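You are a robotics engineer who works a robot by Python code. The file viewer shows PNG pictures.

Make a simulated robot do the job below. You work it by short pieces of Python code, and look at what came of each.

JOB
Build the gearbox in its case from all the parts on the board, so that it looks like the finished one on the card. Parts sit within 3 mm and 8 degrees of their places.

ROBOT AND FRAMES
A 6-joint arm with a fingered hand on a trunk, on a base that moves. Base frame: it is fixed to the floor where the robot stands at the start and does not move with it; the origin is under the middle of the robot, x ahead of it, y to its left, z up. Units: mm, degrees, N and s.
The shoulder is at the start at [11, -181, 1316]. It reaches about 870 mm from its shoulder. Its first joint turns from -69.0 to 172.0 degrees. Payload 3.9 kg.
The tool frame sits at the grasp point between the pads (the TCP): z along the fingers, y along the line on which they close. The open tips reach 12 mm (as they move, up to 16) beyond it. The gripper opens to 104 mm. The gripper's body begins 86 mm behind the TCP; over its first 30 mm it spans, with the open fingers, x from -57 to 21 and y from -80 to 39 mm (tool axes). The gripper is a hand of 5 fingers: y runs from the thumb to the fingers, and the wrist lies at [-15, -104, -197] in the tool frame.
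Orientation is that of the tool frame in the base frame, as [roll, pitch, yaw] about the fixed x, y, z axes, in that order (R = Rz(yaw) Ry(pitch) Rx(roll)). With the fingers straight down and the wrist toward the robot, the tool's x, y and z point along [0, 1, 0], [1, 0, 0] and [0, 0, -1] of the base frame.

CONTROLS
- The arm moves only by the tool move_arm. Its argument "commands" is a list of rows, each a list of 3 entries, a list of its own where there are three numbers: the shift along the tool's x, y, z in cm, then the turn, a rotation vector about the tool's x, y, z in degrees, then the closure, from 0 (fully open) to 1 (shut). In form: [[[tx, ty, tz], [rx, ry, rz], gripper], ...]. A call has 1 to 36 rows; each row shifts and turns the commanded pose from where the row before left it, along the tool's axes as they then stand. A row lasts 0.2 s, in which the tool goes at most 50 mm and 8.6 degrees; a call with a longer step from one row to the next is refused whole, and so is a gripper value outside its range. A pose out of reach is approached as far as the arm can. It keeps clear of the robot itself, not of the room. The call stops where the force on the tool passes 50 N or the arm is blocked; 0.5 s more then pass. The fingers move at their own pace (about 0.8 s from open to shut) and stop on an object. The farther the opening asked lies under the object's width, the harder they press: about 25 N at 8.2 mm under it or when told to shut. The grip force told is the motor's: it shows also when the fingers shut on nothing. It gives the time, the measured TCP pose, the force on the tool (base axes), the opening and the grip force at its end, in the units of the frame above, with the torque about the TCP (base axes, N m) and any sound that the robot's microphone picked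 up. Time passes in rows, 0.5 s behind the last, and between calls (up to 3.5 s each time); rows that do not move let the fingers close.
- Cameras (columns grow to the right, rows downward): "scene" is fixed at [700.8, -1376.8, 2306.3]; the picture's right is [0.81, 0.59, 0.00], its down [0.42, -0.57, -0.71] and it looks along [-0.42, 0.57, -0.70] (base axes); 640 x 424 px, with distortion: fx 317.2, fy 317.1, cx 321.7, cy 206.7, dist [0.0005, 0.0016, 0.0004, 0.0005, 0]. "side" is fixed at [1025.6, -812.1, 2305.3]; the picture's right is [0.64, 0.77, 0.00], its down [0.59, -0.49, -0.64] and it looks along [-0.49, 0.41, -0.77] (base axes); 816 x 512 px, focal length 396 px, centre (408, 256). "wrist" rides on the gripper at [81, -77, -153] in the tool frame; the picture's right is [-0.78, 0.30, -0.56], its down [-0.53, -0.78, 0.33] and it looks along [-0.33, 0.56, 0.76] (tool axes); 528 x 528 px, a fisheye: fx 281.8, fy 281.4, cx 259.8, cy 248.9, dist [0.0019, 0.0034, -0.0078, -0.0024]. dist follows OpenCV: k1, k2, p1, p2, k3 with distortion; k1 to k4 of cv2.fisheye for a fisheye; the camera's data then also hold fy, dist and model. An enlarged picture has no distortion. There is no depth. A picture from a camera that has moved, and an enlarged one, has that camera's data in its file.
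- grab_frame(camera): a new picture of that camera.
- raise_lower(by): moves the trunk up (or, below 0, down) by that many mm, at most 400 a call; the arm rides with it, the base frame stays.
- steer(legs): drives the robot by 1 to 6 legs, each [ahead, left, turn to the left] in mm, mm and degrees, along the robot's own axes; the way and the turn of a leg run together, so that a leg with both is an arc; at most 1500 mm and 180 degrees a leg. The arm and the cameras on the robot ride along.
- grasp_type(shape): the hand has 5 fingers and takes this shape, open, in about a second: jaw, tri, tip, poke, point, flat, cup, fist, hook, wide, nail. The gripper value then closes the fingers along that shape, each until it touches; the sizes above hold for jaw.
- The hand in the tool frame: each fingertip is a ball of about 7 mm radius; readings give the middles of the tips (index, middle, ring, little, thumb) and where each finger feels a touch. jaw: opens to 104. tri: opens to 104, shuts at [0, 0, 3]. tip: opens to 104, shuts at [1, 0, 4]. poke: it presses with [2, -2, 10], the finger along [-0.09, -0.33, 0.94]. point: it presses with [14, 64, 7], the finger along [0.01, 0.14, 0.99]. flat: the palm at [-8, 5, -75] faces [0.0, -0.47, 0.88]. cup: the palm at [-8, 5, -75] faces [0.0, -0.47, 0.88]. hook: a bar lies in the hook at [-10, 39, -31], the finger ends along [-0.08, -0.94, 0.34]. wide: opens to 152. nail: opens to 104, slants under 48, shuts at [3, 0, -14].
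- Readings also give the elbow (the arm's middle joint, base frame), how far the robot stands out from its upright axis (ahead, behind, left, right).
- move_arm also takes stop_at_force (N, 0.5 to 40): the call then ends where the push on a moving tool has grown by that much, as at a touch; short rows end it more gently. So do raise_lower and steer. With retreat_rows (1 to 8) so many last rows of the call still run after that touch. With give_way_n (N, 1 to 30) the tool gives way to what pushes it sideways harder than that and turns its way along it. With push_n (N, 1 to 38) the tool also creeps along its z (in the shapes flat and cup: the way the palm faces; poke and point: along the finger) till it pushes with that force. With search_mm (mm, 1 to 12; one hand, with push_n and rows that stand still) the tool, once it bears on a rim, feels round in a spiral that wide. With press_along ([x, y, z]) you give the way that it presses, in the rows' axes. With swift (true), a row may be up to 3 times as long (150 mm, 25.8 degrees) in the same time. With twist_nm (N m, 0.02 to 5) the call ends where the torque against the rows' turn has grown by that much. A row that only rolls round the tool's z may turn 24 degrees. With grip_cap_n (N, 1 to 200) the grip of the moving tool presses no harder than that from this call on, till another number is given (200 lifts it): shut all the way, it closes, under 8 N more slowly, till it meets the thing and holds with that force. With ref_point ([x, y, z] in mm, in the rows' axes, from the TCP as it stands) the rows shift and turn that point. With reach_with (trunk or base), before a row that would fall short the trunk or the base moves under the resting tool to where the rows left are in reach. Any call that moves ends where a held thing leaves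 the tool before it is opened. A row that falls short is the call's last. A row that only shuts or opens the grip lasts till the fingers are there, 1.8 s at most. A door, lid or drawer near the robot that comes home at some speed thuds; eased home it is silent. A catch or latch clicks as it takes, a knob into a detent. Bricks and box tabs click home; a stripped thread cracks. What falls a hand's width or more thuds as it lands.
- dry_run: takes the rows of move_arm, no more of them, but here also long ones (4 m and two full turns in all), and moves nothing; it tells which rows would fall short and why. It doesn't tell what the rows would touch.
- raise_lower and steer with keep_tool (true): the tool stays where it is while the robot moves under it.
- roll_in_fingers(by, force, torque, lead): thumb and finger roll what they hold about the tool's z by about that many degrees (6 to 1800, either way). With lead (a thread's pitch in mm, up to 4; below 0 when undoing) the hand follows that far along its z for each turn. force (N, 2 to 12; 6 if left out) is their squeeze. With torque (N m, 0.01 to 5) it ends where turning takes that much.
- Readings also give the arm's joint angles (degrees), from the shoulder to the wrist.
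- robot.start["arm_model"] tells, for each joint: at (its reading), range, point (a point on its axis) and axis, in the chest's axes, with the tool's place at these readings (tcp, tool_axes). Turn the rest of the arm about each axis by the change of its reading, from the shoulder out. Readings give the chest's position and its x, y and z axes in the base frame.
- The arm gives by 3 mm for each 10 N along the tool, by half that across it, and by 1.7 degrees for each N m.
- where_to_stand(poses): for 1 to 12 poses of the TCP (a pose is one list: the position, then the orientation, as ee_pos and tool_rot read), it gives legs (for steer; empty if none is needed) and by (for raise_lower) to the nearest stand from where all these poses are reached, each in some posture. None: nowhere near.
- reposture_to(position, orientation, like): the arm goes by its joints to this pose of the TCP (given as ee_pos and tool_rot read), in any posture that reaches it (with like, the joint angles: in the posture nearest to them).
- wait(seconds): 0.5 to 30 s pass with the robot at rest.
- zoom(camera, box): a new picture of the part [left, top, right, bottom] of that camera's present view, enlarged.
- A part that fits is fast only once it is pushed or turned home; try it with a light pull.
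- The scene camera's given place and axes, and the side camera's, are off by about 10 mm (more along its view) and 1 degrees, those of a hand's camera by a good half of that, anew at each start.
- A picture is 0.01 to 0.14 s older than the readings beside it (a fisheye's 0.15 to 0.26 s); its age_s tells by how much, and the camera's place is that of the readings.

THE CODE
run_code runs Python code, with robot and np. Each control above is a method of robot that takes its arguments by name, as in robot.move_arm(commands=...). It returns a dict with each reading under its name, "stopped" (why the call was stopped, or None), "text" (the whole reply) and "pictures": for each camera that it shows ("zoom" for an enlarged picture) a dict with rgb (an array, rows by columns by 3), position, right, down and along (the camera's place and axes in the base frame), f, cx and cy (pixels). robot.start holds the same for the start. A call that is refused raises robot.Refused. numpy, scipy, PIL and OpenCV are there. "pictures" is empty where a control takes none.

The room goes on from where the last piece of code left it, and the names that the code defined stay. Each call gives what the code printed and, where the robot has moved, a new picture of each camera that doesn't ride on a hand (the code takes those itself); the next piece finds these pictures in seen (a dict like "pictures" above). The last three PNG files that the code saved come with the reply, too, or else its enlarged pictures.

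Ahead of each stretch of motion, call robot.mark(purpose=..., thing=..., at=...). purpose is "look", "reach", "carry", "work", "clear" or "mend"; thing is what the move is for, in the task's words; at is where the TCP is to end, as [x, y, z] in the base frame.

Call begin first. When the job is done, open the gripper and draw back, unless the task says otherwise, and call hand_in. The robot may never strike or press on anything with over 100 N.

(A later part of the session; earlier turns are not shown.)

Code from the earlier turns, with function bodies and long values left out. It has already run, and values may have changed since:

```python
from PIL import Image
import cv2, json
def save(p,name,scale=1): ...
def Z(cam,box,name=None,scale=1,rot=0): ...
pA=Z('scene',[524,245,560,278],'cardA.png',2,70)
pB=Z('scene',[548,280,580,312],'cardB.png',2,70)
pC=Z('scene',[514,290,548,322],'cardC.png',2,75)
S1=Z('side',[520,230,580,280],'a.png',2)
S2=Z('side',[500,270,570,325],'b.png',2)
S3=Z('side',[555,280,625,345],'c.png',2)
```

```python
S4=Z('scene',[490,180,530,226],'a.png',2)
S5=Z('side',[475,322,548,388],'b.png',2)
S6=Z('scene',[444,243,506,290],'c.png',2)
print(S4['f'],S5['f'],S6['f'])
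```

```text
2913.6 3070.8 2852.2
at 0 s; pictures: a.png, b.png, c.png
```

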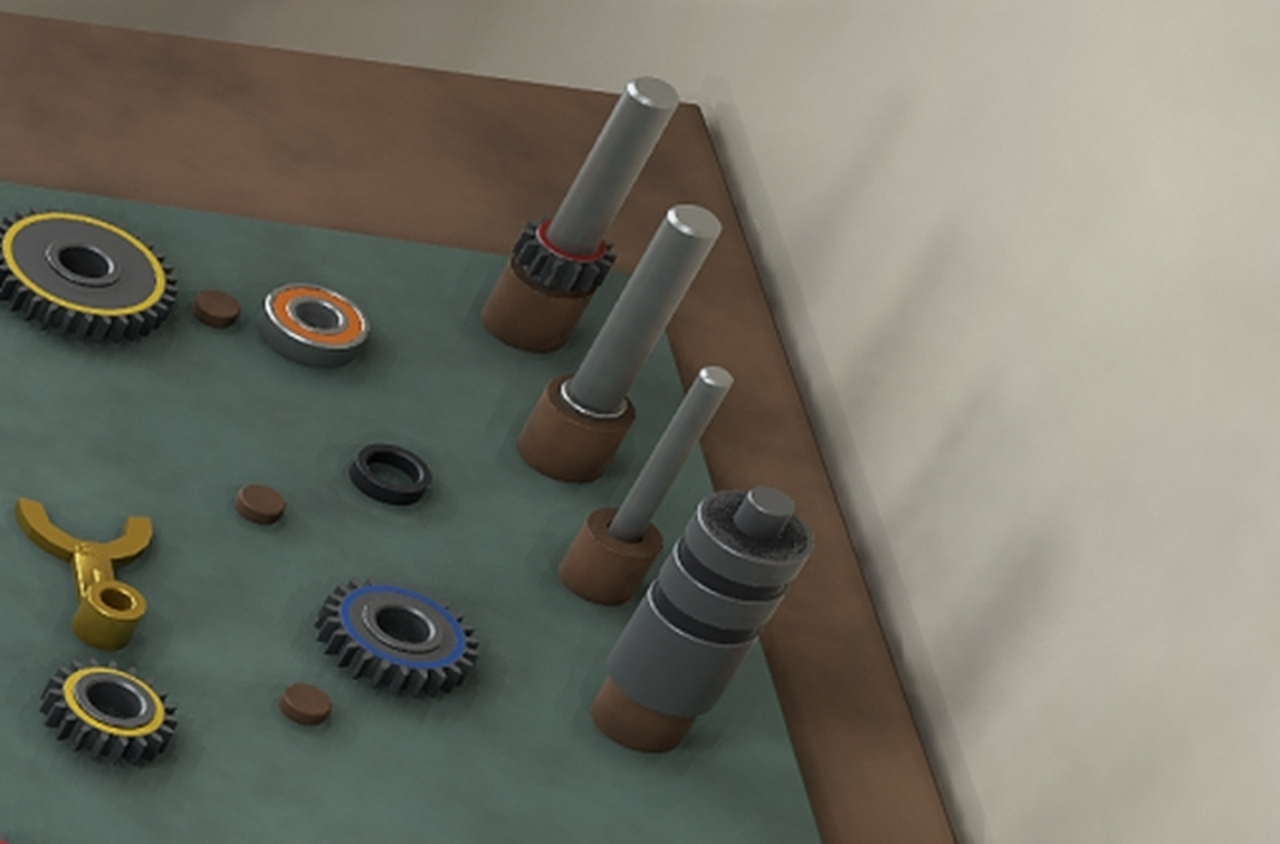

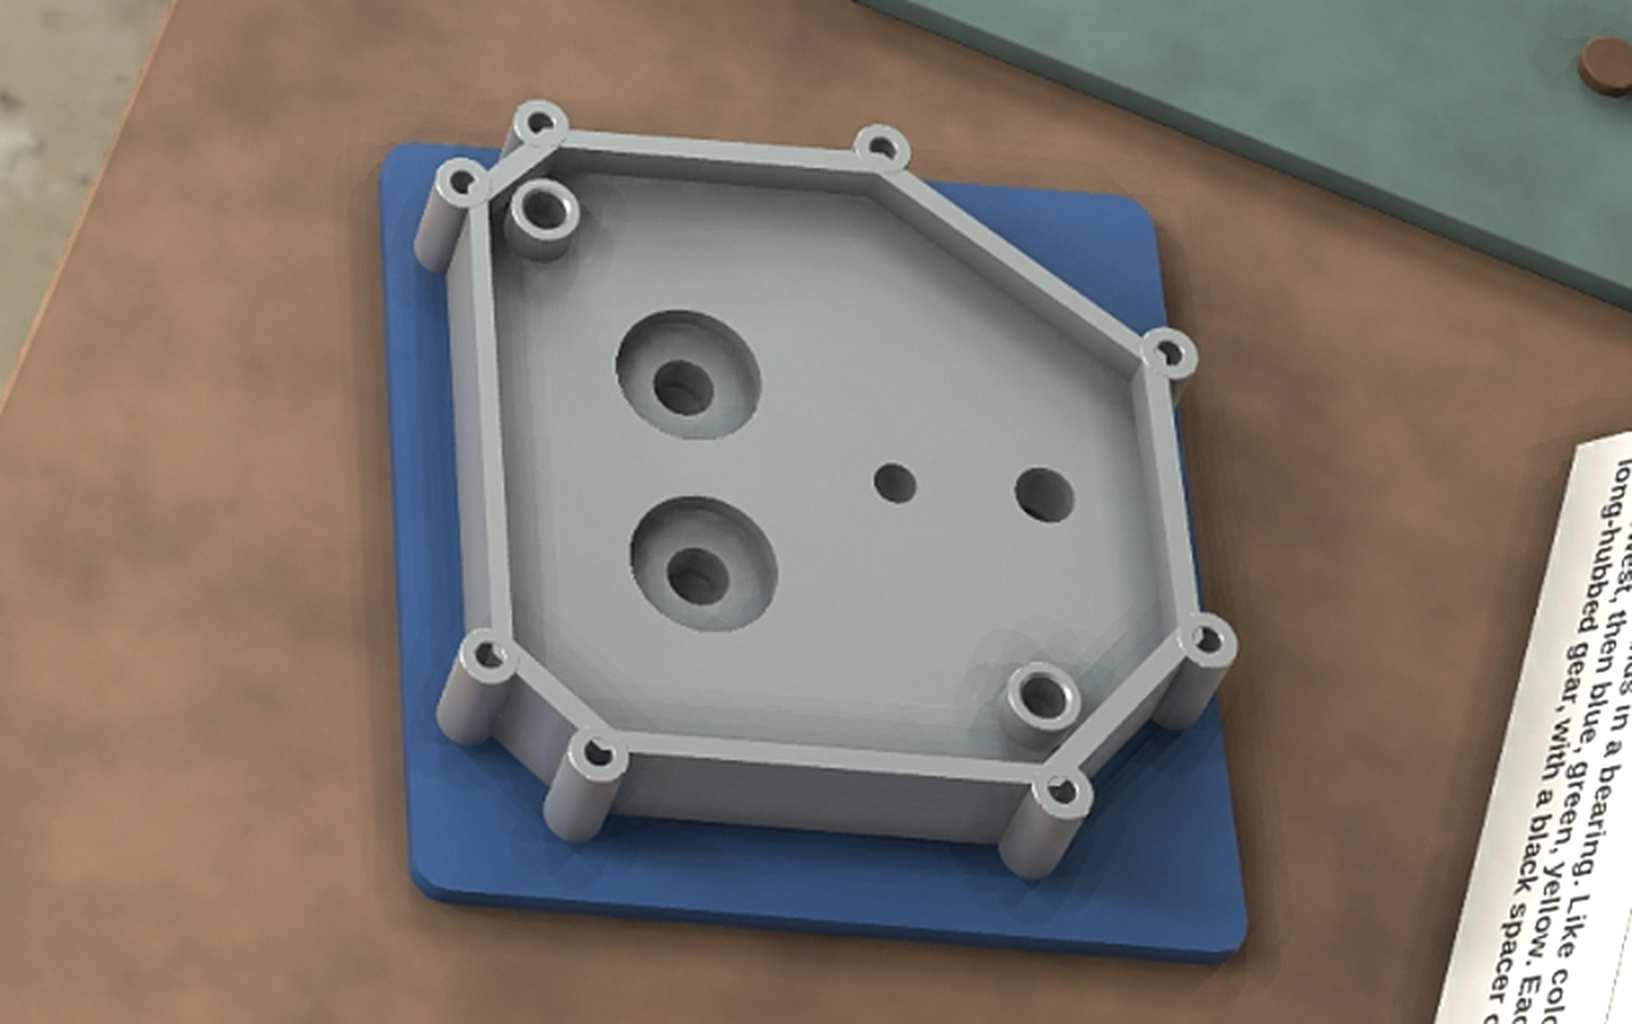

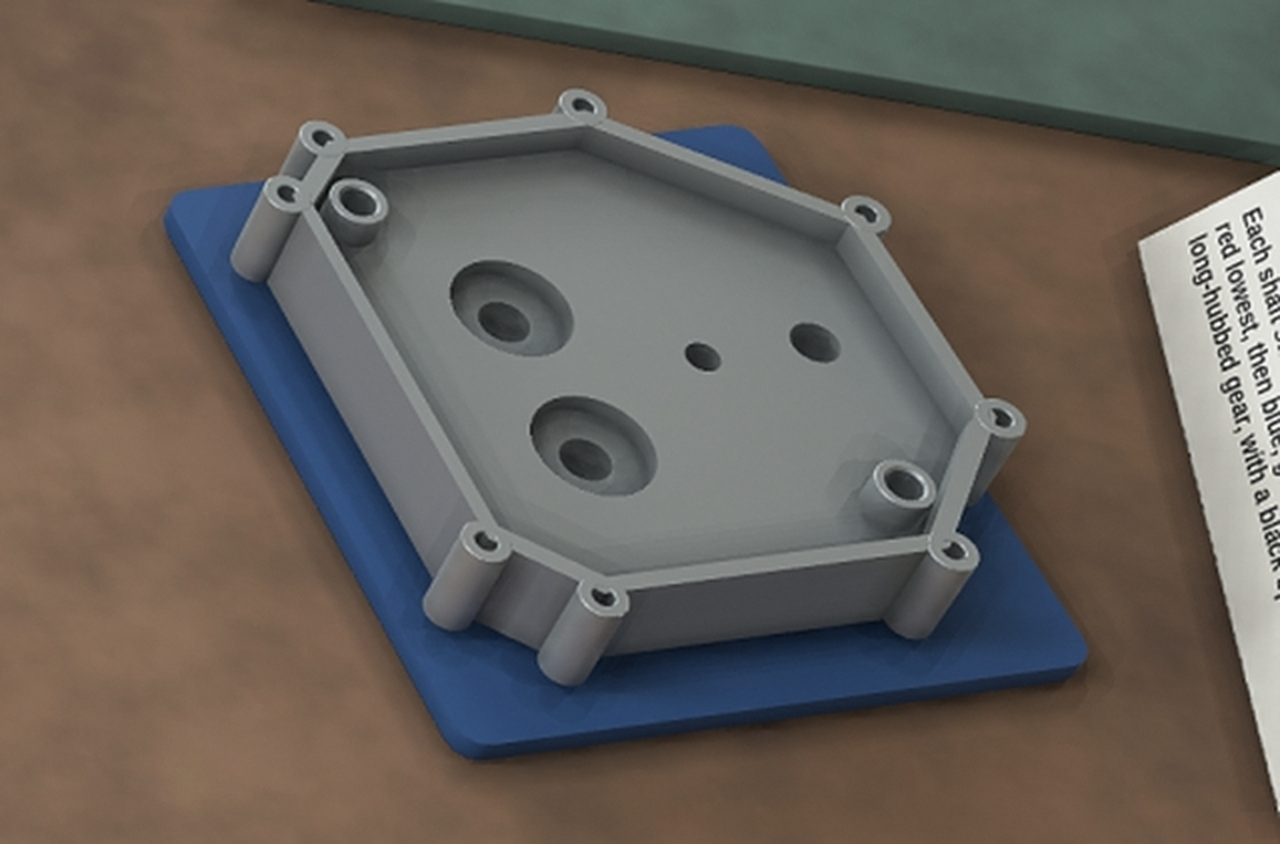

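```python
from scipy.spatial.transform import Rotation as Rot
from scipy.optimize import least_squares
np.set_printoptions(precision=2,suppress=True,linewidth=160)
def ray(p,u,v):
    d=np.array(p['right'])*(u-p['cx'])/p['f']+np.array(p['down'])*(v-p['cy'])/p['f']+np.array(p['along'])
    return np.array(p['position'],float), d/np.linalg.norm(d)
def tri(rays):
    A=np.zeros((3,3));b=np.zeros(3)
    for o,d in rays:
        M=np.eye(3)-np.outer(d,d);A+=M;b+=M@o
    X=np.linalg.solve(A,b)
    return X,[np.linalg.norm(np.cross(X-o,d)) for o,d in rays]
pts={'bL':((688,374),(512,308)),'bR':((704,563),(594,445)),'rail':((895,483),(703,357)),'drum':((1044,495),(815,343)),'d1':((545,210),(359,203)),'d2':((1044,698),(904,485)),
'e1':((541,122),(322,137)),'e2':((882,147),(582,105)),'e3':((1169,353),(866,214)),'e4':((1208,640),(1001,418)),'e5':((1062,791),(953,551)),'e6':((599,752),(603,597)),'e7':((490,654),(486,541)),'e8':((463,181),(287,192))}
for k,(a,b) in pts.items():
    print(k,*tri([ray(S5,a[0]/2,a[1]/2),ray(S6,b[0]/2,b[1]/2)]))
w=robot.grab_frame(camera='wrist'); print(w.keys()); pw=w['pictures']['wrist']; print({k:v for k,v in pw.items() if k!='rgb'}); save(pw,'w.png',2)
```

```text
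bL [729.27 -88.98 902.06] [np.float64(13.064023476877175), np.float64(13.064023476877196)]
bR [ 764.89 -122.57  900.24] [np.float64(12.69755721134589), np.float64(12.69755721134584)]
rail [780.91 -70.33 899.04] [np.float64(13.24705337479433), np.float64(13.247053374794051)]
drum [806.3  -44.02 897.7 ] [np.float64(13.48275576590208), np.float64(13.482755765902027)]
d1 [679.21 -89.92 915.66] [np.float64(13.056155184072399), np.float64(13.056155184072429)]
d2 [841.39 -89.8  907.61] [np.float64(12.909587957487368), np.float64(12.909587957487384)]
e1 [661.75 -72.64 916.34] [np.float64(12.966905116775763), np.float64(12.966905116775909)]
e2 [721.38 -10.72 913.94] [np.float64(13.590547052404347), np.float64(13.590547052404352)]
e3 [803.66   2.38 909.84] [np.float64(13.828492007853667), np.float64(13.828492007853727)]
e4 [857.37 -48.25 907.35] [np.float64(13.462634145051542), np.float64(13.462634145051455)]
e5 [ 859.16 -104.51  907.42] [np.float64(12.940440787411138), np.float64(12.940440787411205)]
e6 [ 782.97 -182.78  910.79] [np.float64(12.35606759815791), np.float64(12.35606759815806)]
e7 [ 749.93 -185.32  912.62] [np.float64(12.236201905361206), np.float64(12.236201905361433)]
e8 [ 660.56 -100.17  916.92] [np.float64(12.684444155461637), np.float64(12.684444155461707)]
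dict_keys(['stopped', 'text', 'taken', 'pictures'])
{'position': array([ 309. , -135.6, 1217.8]), 'right': array([ 0.3 , -0.78,  0.55]), 'down': array([-0.78, -0.54, -0.34]), 'along': array([ 0.56, -0.33, -0.76]), 'f': 281.8, 'cx': 259.8, 'cy': 248.9, 'fy': 281.4, 'dist': array([ 0.  ,  0.  , -0.01, -0.  ]), 'model': 'fisheye', 'age_s': 0.2}
at 0 s; pictures: w.png
```

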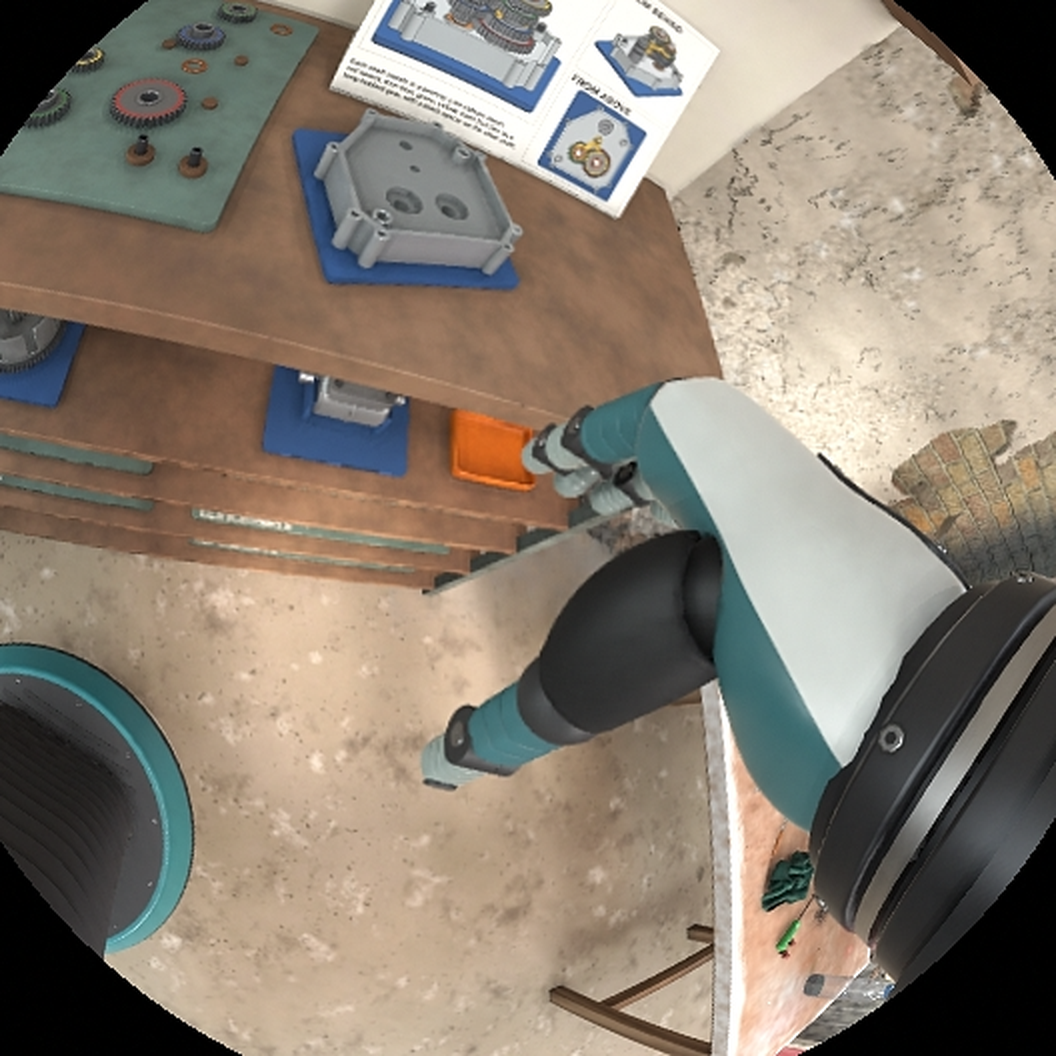

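```python
W1=Z('wrist',[140,40,270,150],'a.png',2)
W2=Z('wrist',[0,0,160,120],'b.png',2)
for p in (W1,W2,pw): print({k:(v.tolist() if hasattr(v,'tolist') else v) for k,v in p.items() if k!='rgb'},p['rgb'].shape)
print(w['taken'], w['text'])
print({k:robot.start[k] for k in ['ee_pos','tool_rot']})
for k,p in robot.start['pictures'].items(): print(k,{k:(v.tolist() if hasattr(v,'tolist') else v) for k,v in p.items() if k!='rgb'})
```

```text
{'position': [309.0, -135.6, 1217.8], 'right': [0.2963, -0.7774, 0.5549], 'down': [-0.7752, -0.5351, -0.3357], 'along': [0.5579, -0.3306, -0.7612], 'f': 834.5, 'cx': 484.0, 'cy': 834.0, 'age_s': 0.2} (528, 528, 3)
{'position': [309.0, -135.6, 1217.8], 'right': [0.2963, -0.7774, 0.5549], 'down': [-0.7752, -0.5351, -0.3357], 'along': [0.5579, -0.3306, -0.7612], 'f': 302.6, 'cx': 648.7, 'cy': 648.7, 'age_s': 0.2} (528, 528, 3)
{'position': [309.0, -135.6, 1217.8], 'right': [0.2963, -0.7774, 0.5549], 'down': [-0.7752, -0.5351, -0.3357], 'along': [0.5579, -0.3306, -0.7612], 'f': 281.8, 'cx': 259.8, 'cy': 248.9, 'fy': 281.4, 'dist': [0.0019, 0.0034, -0.0078, -0.0024], 'model': 'fisheye', 'age_s': 0.2} (528, 528, 3)
 taken
{'ee_pos': [387.0, -214.8, 1065.9], 'tool_rot': [179.9, 0.0, 90.0]}
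scene {'position': [700.8, -1376.8, 2306.3], 'right': [0.8071, 0.5904, 0.0], 'down': [0.4159, -0.5686, -0.7097], 'along': [-0.419, 0.5729, -0.7045], 'f': 317.2, 'cx': 321.7, 'cy': 206.7, 'fy': 317.1, 'dist': [0.0005, 0.0016, 0.0004, 0.0005, 0.0], 'model': 'radial', 'age_s': 0.043}
wrist {'position': [309.0, -135.6, 1217.8], 'right': [0.2963, -0.7774, 0.5549], 'down': [-0.7752, -0.5351, -0.3357], 'along': [0.5579, -0.3306, -0.7612], 'f': 281.8, 'cx': 259.8, 'cy': 248.9, 'fy': 281.4, 'dist': [0.0019, 0.0034, -0.0078, -0.0024], 'model': 'fisheye', 'age_s': 0.2}
side {'position': [1025.6, -812.1, 2305.3], 'right': [0.6374, 0.7705, 0.0], 'down': [0.5949, -0.4922, -0.6355], 'along': [-0.4897, 0.4051, -0.7721], 'f': 395.8, 'cx': 408.0, 'cy': 256.0, 'age_s': 0.054}
at 0 s; pictures: a.png, b.png
```

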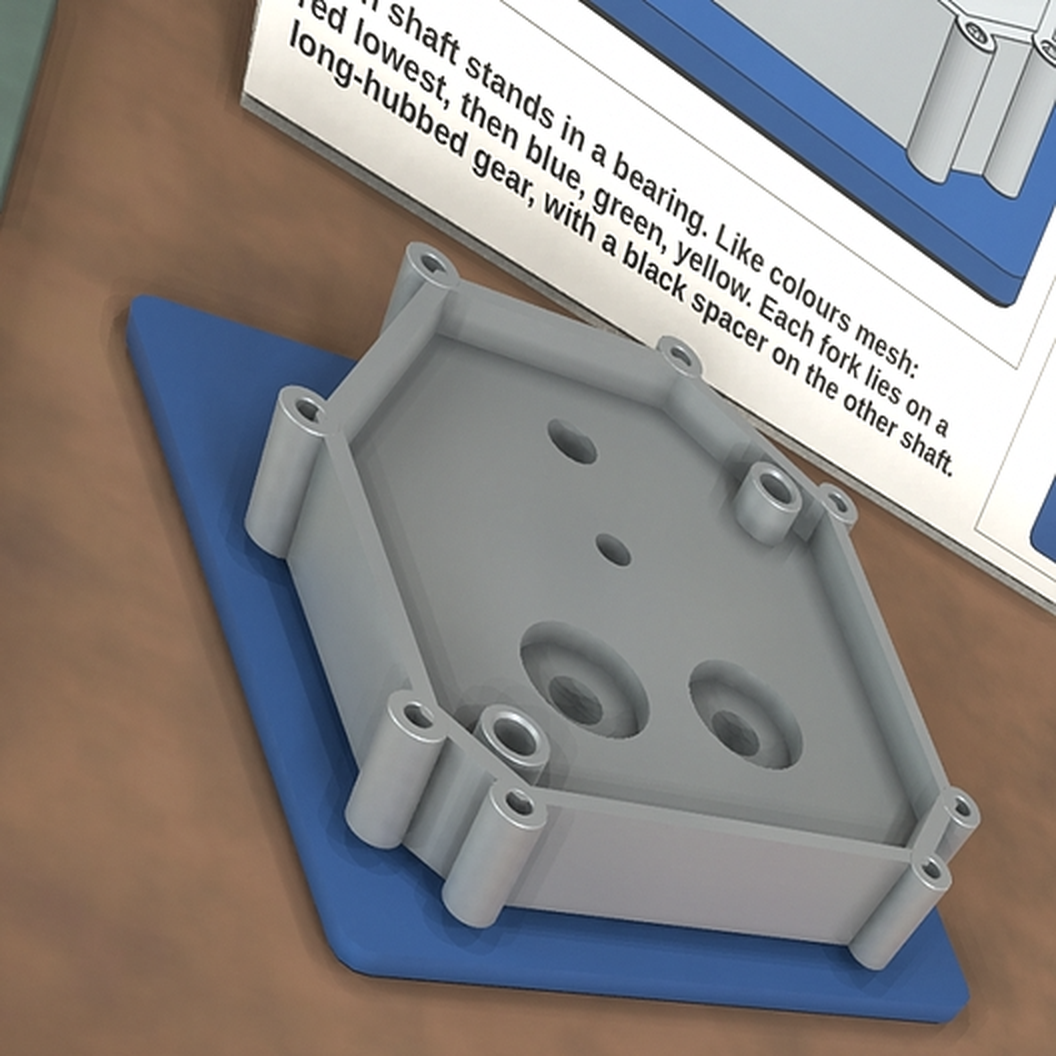

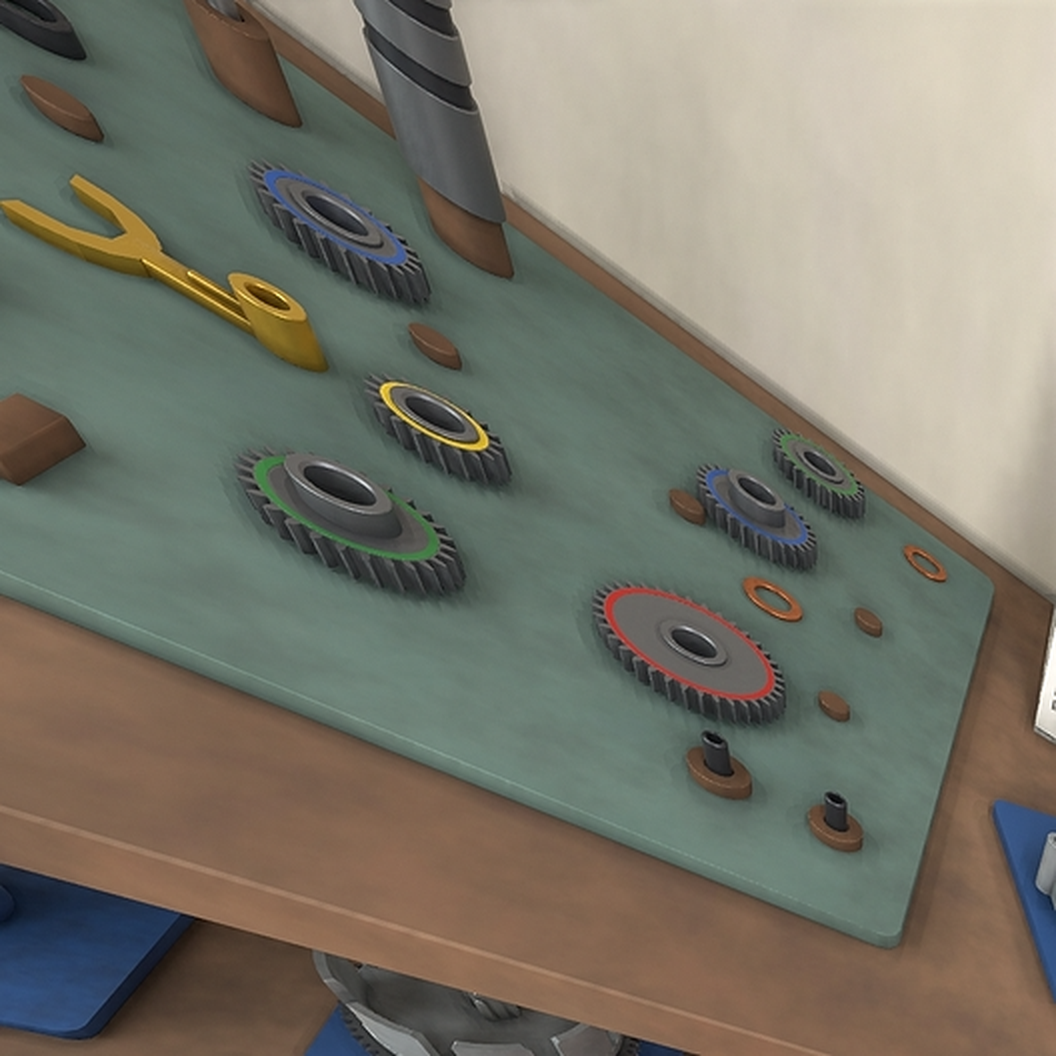

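```python
SB=Z('scene',[435,175,535,255])
for p in (S1,S2,S3,S5): p['cam']='side'
for p in (S4,S6,SB): p['cam']='scene'
for p in (W1,W2): p['cam']='wrist'
obs=[]
def add(p,sc,d):
    for k,(u,v) in d.items(): obs.append((p,k,(u+.5)/sc-.5,(v+.5)/sc-.5))
add(S5,2,{k:a for k,(a,b) in pts.items()}); add(S6,2,{k:b for k,(a,b) in pts.items()})
add(S1,2,dict(fork1=(822,254),pad1=(982,436),yelL=(1249,490),pad2=(1451,594),brg2=(1598,640),sp1=(785,568),brg1=(720,722),pad3=(1360,928),sp2=(1600,912)))
add(S2,2,dict(grnH=(812,209),fork2=(1273,211),yelS=(1200,361),red=(833,609),dow1=(489,552),dow2=(425,722),pad5=(876,865),wash1=(1222,838),bluH=(1541,833),pad4=(1505,409),pad6=(1418,724)))
add(S3,2,dict(bluS=(695,117),grnS=(908,739),wash2=(829,957),pad7=(386,725),drumT=(1105,69)))
add(S4,2,dict(yelL=(87,261),pad2=(217,304),brg2=(318,315),sp2=(391,467),pad3=(261,500),bluS=(404,624),pad4=(306,700),yelS=(116,698),fork2=(117,598),drumT=(771,502),shI=(652,93),shO=(694,221),railT=(715,377)))
add(W2,2,dict(bluS=(338,212),fork2=(267,296),yelS=(437,412),grnH=(338,481),red=(694,643),bluH=(755,489),grnS=(820,461),wash1=(772,598),wash2=(925,562),dow1=(714,738),dow2=(836,798),pad4=(436,341),pad5=(835,702),pad7=(869,618),pad6=(687,501),pad3=(62,100)))
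add(W1,2,dict(bL=(585,680),bR=(746,714),rail=(613,550),drum=(572,441),d1=(512,734),d2=(776,485),e1=(417,714),e2=(307,409),e3=(432,264),e4=(680,355),e5=(838,503),e6=(961,807),e7=(931,870),e8=(519,801)))
add(SB,1,dict(fork1=(205,75),sp1=(222,127),brg1=(225,153),grnH=(220,213),red=(259,284),dow1=(195,285),dow2=(199,317),wash1=(343,313),bluH=(403,298),grnS=(490,327),wash2=(494,377),pad5=(287,329),pad7=(382,345),pad6=(369,285),pad1=(243,101)))
S0=Z('side',[490,225,626,361]); S0['cam']='side'
add(S0,1,dict(shI=(624,90),shO=(615,132),railT=(604,182)))
def camR(p):
    R=np.array([p['right'],p['down'],p['along']],float).T
    U,_,V=np.linalg.svd(R); return U@V
CAL={'scene':np.zeros(6),'side':np.zeros(6),'wrist':np.zeros(6)}
def campose(p,cal=None):
    c=(cal or CAL)[p['cam']]
    if '_R' not in p: p['_R']=camR(p)
    R=p['_R']; return np.array(p['position'],float)+R@c[:3], R@Rot.from_rotvec(np.radians(c[3:6])).as_matrix()
def proj(p,X,cal=None):
    o,R=campose(p,cal); Y=(np.asarray(X,float)-o)@R
    return np.stack([p['f']*Y[...,0]/Y[...,2]+p['cx'],p['f']*Y[...,1]/Y[...,2]+p['cy']],-1)
def ray(p,u,v,cal=None):
    o,R=campose(p,cal); d=R@np.array([(u-p['cx'])/p['f'],(v-p['cy'])/p['f'],1]); return o,d/np.linalg.norm(d)
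def onz(p,u,v,z):
    o,d=ray(p,u,v); return o+d*(z-o[2])/d[2]
names=sorted({o[1] for o in obs})
P={k:tri([ray(p,u,v) for p,n,u,v in obs if n==k])[0] for k in names}
groups=[['e%d'%i for i in range(1,9)],['pad%d'%i for i in range(1,8)],['bL','bR','rail','drum'],['d1','d2'],['red','yelL','yelS','bluS','grnS'],['grnH','bluH'],['wash1','wash2'],['brg1','brg2'],['sp1','sp2'],['fork1','fork2'],['dow1','dow2']]
def res(x):
    cal={'scene':x[:6],'side':x[6:12],'wrist':x[12:18]}; Q=dict(zip(names,x[18:].reshape(-1,3)))
    r=[]
    for p,n,u,v in obs: r+=list((proj(p,Q[n],cal)-[u,v])/0.6)
    r+=list(x[:6]/[8,8,15,.8,.8,.8])+list(x[6:12]/[8,8,15,.8,.8,.8])+list(x[12:18]/[4,4,6,.5,.5,.5])
    for g in groups:
        z=np.array([Q[k][2] for k in g]); r+=list((z-z.mean())/0.1)
    return np.array(r)
x0=np.concatenate([np.zeros(18)]+[P[k] for k in names])
s=least_squares(res,x0,loss='soft_l1'); x=s.x
CAL={'scene':x[:6],'side':x[6:12],'wrist':x[12:18]}; P=dict(zip(names,x[18:].reshape(-1,3)))
print(CAL, np.sqrt(np.mean(s.fun**2)))
for k in names: print(k,P[k])
```

```text
{'scene': array([-8.27,  0.66,  2.84,  0.66,  0.15, -1.23]), 'side': array([ 4.82, -6.33,  1.68,  0.02,  0.32, -0.33]), 'wrist': array([ 0.64, -0.54,  3.27, -0.15,  0.32, -0.39])} 0.5802110773948631
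bL [723.94 -67.   914.64]
bR [ 760.12 -101.77  914.65]
bluH [811.37 268.92 906.25]
bluS [751.49 417.39 899.9 ]
brg1 [571.72 392.13 898.79]
brg2 [681.88 563.75 898.8 ]
d1 [673.49 -66.82 926.31]
d2 [836.56 -70.87 926.36]
dow1 [616.6  143.94 908.06]
dow2 [637.19  98.21 908.07]
drum [801.08 -23.82 914.66]
drumT [827.98 432.44 992.54]
e1 [656.   -49.94 926.9 ]
e2 [715.41  11.75 926.88]
e3 [797.98  22.85 926.87]
e4 [852.12 -29.48 926.88]
e5 [854.32 -86.04 926.88]
e6 [ 778.74 -163.4   926.88]
e7 [ 745.58 -165.31  926.88]
e8 [655.01 -77.41 926.92]
fork1 [500.66 519.39 901.95]
fork2 [669.07 365.76 901.95]
grnH [601.09 278.13 906.26]
grnS [900.85 294.2  899.89]
pad1 [555.14 511.96 892.03]
pad2 [651.13 556.06 892.03]
pad3 [694.52 460.11 892.03]
pad4 [735.81 368.59 892.03]
pad5 [720.77 157.79 892.04]
pad6 [774.9  281.92 892.04]
pad7 [812.26 199.4  892.03]
rail [775.79 -49.81 914.65]
railT [798.97 496.7  984.22]
red [673.68 198.2  899.88]
shI [ 742.67  613.73 1002.5 ]
shO [ 771.61  547.68 1004.42]
sp1 [551.85 442.67 894.75]
sp2 [725.88 502.4  894.76]
wash1 [764.32 226.4  887.65]
wash2 [923.16 234.03 887.66]
yelL [606.12 538.84 899.9 ]
yelS [683.95 319.17 899.9 ]
at 0 s; pictures: 020_zoom.png, 021_zoom.png
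```

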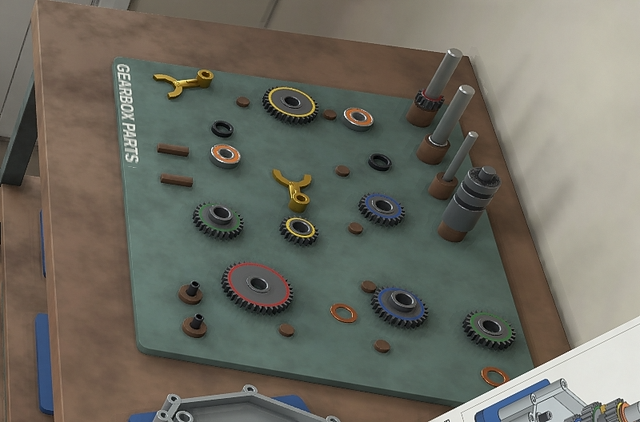

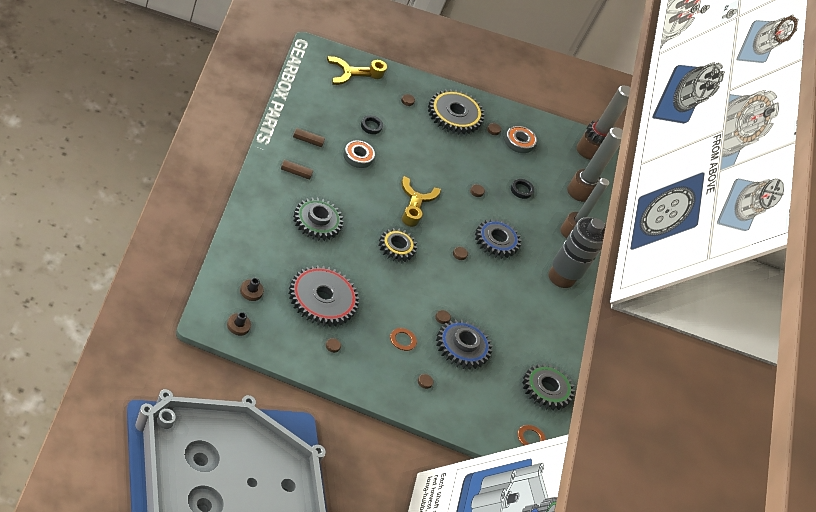

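```python
from PIL import ImageDraw
def ZZ(cam,box,name=None,scale=1):
    p=Z(cam,box,name,scale); p['cam']=cam; return p
def ortho(p,c,half,z,res=0.25,ang=0,cal=None):
    # picture: up = +x' (heading ang), left = +y'
    n=int(2*half/res); t=(np.arange(n)-(n-1)/2)*res
    a=np.radians(ang); ex=np.array([np.cos(a),np.sin(a),0]); ey=np.array([-np.sin(a),np.cos(a),0])
    X=np.array([c[0],c[1],z])+(-t)[:,None,None]*ex+(-t)[None,:,None]*ey
    uv=proj(p,X,cal).astype(np.float32)
    return cv2.remap(np.ascontiguousarray(p['rgb']).astype(np.uint8),uv[...,0],uv[...,1],cv2.INTER_CUBIC)
def grid(img,c,half,res,step):
    im=Image.fromarray(img); d=ImageDraw.Draw(im); n=img.shape[0]
    for x in np.arange(np.ceil((c[0]-half)/step)*step,c[0]+half,step):
        v=(n-1)/2-(x-c[0])/res; d.line([(0,v),(n,v)],fill=(255,255,0)); d.text((2,v),'%d'%x,fill=(255,255,255))
    for y in np.arange(np.ceil((c[1]-half)/step)*step,c[1]+half,step):
        u=(n-1)/2-(y-c[1])/res; d.line([(u,0),(u,n)],fill=(255,255,0)); d.text((u+2,2),'%d'%y,fill=(255,255,255))
    return im
SA=ZZ('scene',[300,100,640,424])
grid(ortho(SA,(600,100),800,876,1.4),(600,100),800,1.4,100).save('a.png')
SW=ZZ('scene',[440,0,640,320],'b.png',2); SW2=ZZ('side',[500,0,816,512],'c.png',2)
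```

```text
at 0 s; pictures: a.png, b.png, c.png
```

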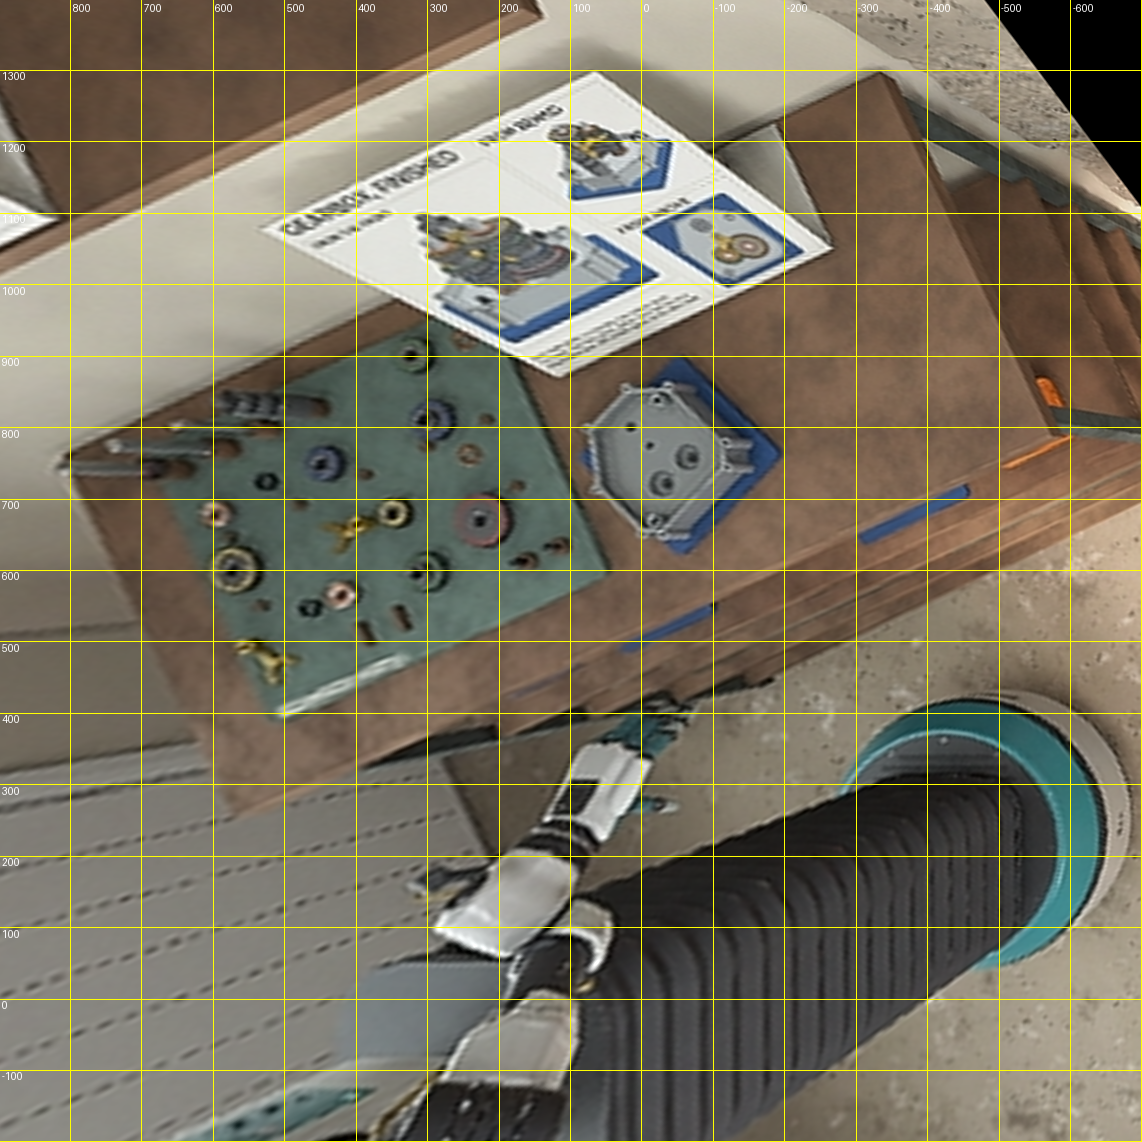

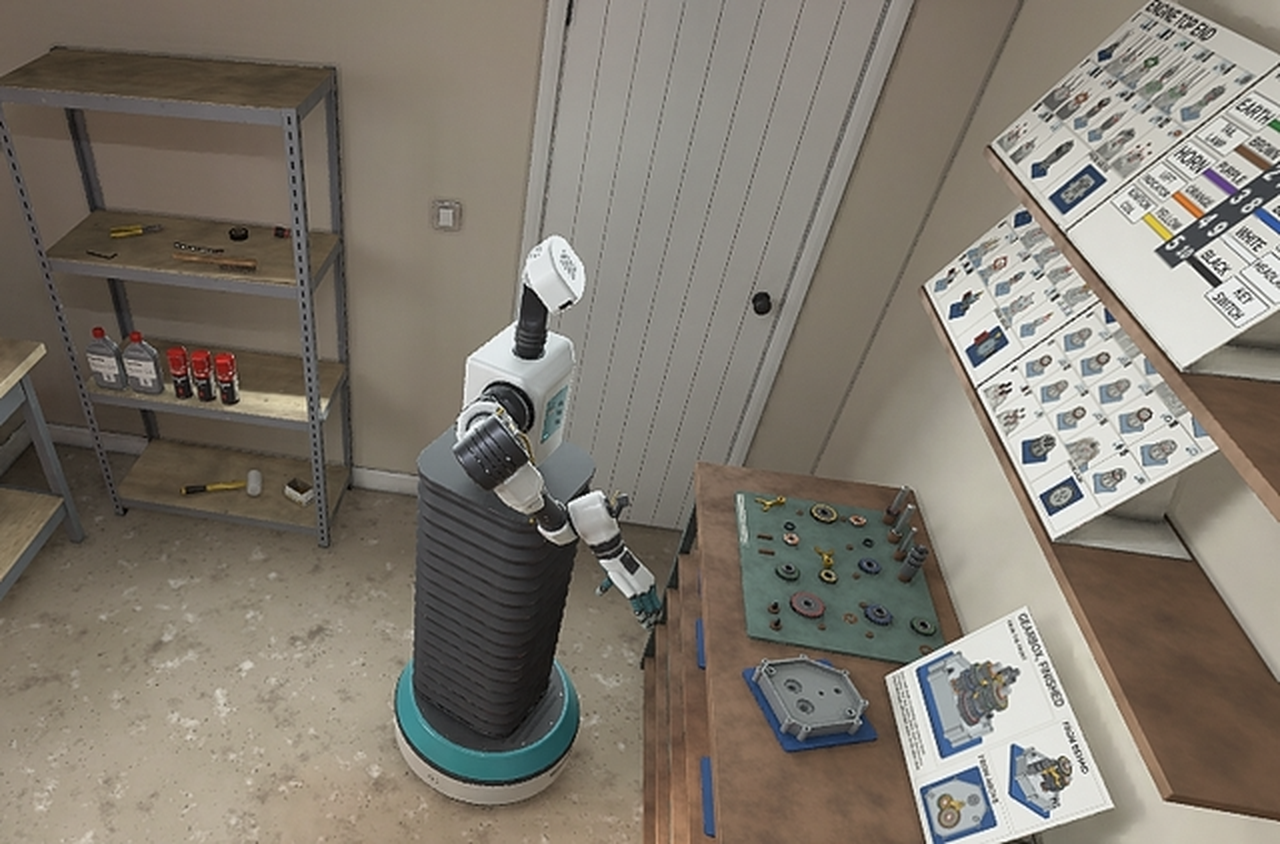

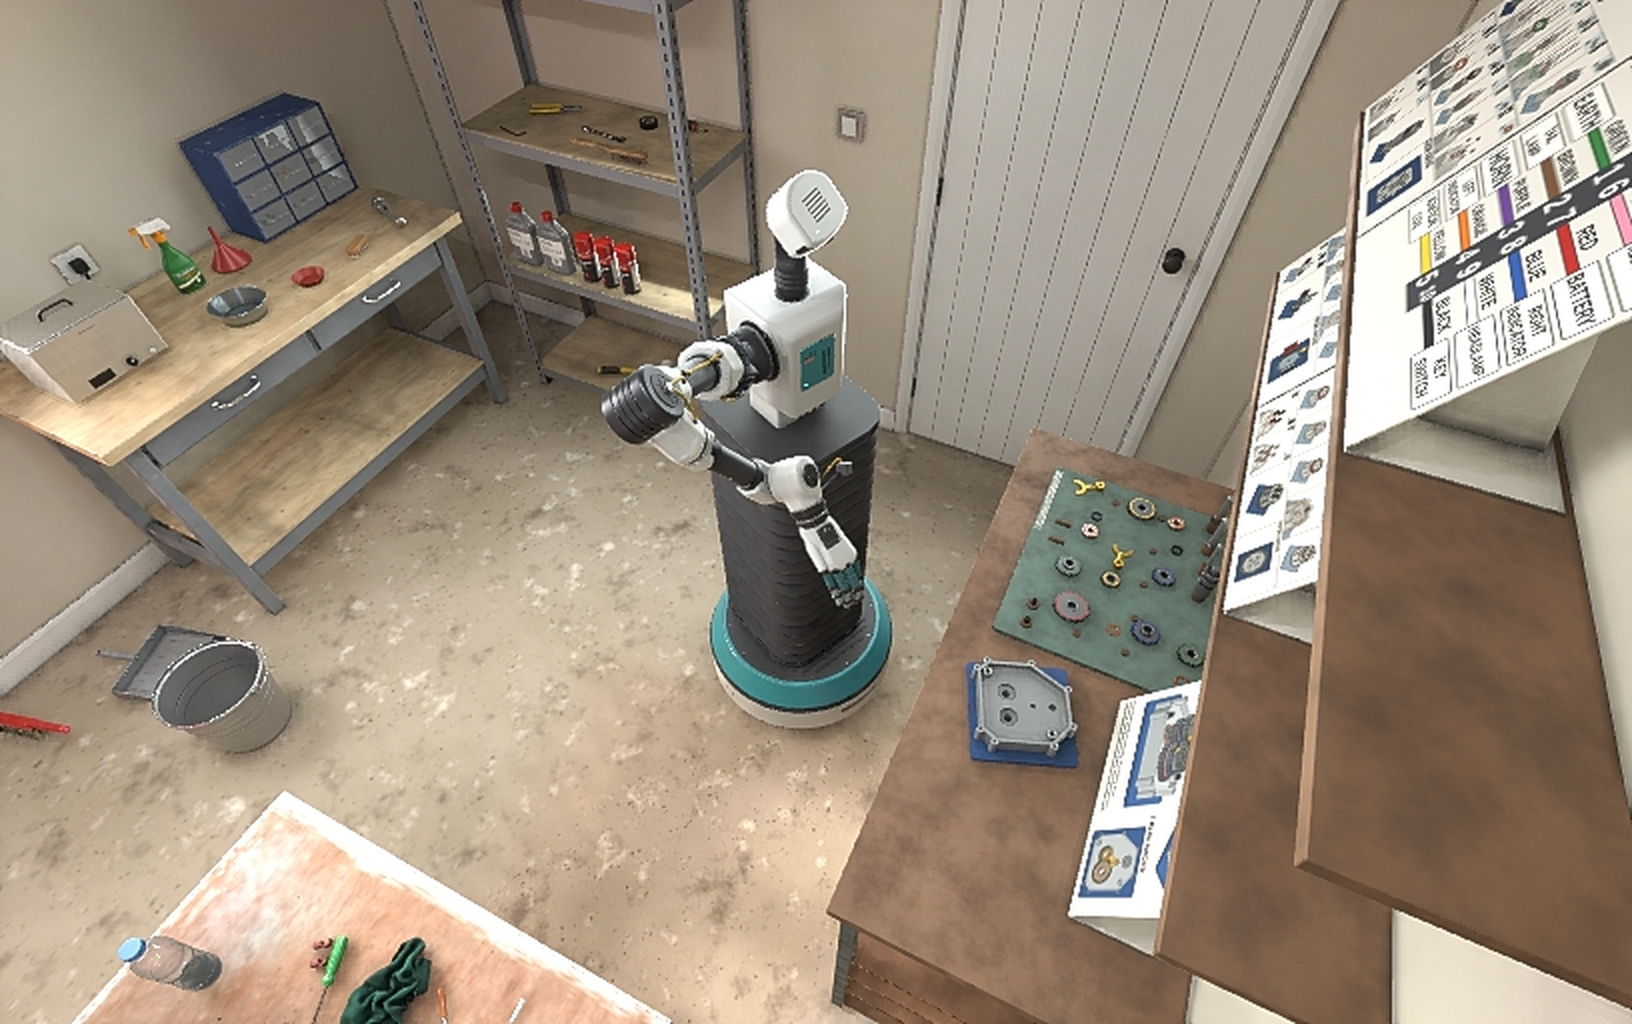

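```python
HB=25.0
def uv_(X):
    a=np.radians(HB); return np.array([X[0]*np.cos(a)+X[1]*np.sin(a),-X[0]*np.sin(a)+X[1]*np.cos(a),X[2]])
for nm,a,b in [('shelf RF',(1168,797),(1157,953)),('shelf LF',(921,288),(1277,273)),('up LF',(988,148),(1364,112)),('card LB',(885,675),(1122,702)),('bench LF',(697,462),(1032,431))]:
    X,e=tri([ray(SW,a[0]/2,a[1]/2),ray(SW2,b[0]/2,b[1]/2)]); print(nm,X,uv_(X),np.round(e,1))
FULL={'scene':dict(robot.start['pictures']['scene'],cam='scene'),'side':dict(robot.start['pictures']['side'],cam='side')}
def zat(cam,X,halfmm):
    p=FULL[cam]; u,v=proj(p,X); o,_=campose(p); Y=(np.array(X)-o)@campose(p)[1]
    h=halfmm*p['f']/Y[2]
    return ZZ(cam,[float(u-h*1.5),float(v-h),float(u+h*1.5),float(v+h)])
T={}
for k in ['red','yelL','yelS','bluS','bluH','grnS','grnH','brg1','brg2','sp1','sp2','wash1','wash2','fork1','fork2','dow1','dow2','bL','bR','rail','d1','d2','shI','shO','railT','drumT']:
    T[k]={c:zat(c,P[k],70) for c in ('scene','side')}
print(T['red']['side']['f'],T['red']['scene']['f'])
def mosaic(ims,nc,name,labels=None):
    h=max(i.shape[0] for i in ims); w=max(i.shape[1] for i in ims); nr=(len(ims)+nc-1)//nc
    M=np.zeros((nr*h,nc*w,3),np.uint8)
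    for i,im in enumerate(ims): M[i//nc*h:i//nc*h+im.shape[0],i%nc*w:i%nc*w+im.shape[1]]=im
    I=Image.fromarray(M)
    if labels:
        d=ImageDraw.Draw(I)
        for i,l in enumerate(labels): d.text((i%nc*w+4,i//nc*h+4),str(l),fill=(255,255,255))
    I.save(name)
def ticks(im,res,step=10):
    im=im.copy(); n=im.shape[0]; c=(n-1)/2
    for k in range(-20,21):
        t=int(round(c+k*step/res))
        if 0<=t<n:
            im[t,int(c)-3:int(c)+4]=(0,255,255); im[int(c)-3:int(c)+4,t]=(0,255,255)
    return im
ks=['red','yelL','yelS','bluS','bluH','grnS','grnH','brg1','sp1']
mosaic([ticks(ortho(T[k]['side'],P[k],48,P[k][2]-(1 if k in('red','yelL','yelS','bluS','grnS') else 7 if k[-1]=='H' else 0),0.2),0.2) for k in ks],3,'a.png',ks)
ks=['wash1','fork1','fork2','dow1','bL','rail']
mosaic([ticks(ortho(T[k]['side'],P[k],60,P[k][2]-(10 if 'fork' in k else 0),0.25),0.25) for k in ks],3,'b.png',ks)
```

```text
shelf RF [1119.56 -432.67 1420.51] [ 831.82 -865.28 1420.51] [0.5 0.5]
shelf LF [ 571.41  735.12 1425.86] [ 828.55  424.76 1425.86] [1.7 1.7]
up LF [ 571.26  746.65 1725.36] [ 833.28  435.27 1725.36] [2.5 2.5]
card LB [872.58 109.32 885.34] [ 837.03 -269.69  885.34] [2.7 2.7]
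bench LF [261.46 558.89 877.91] [473.16 396.03 877.91] [3.8 3.8]
6104.5 4917.8
at 0 s; pictures: a.png, b.png
```

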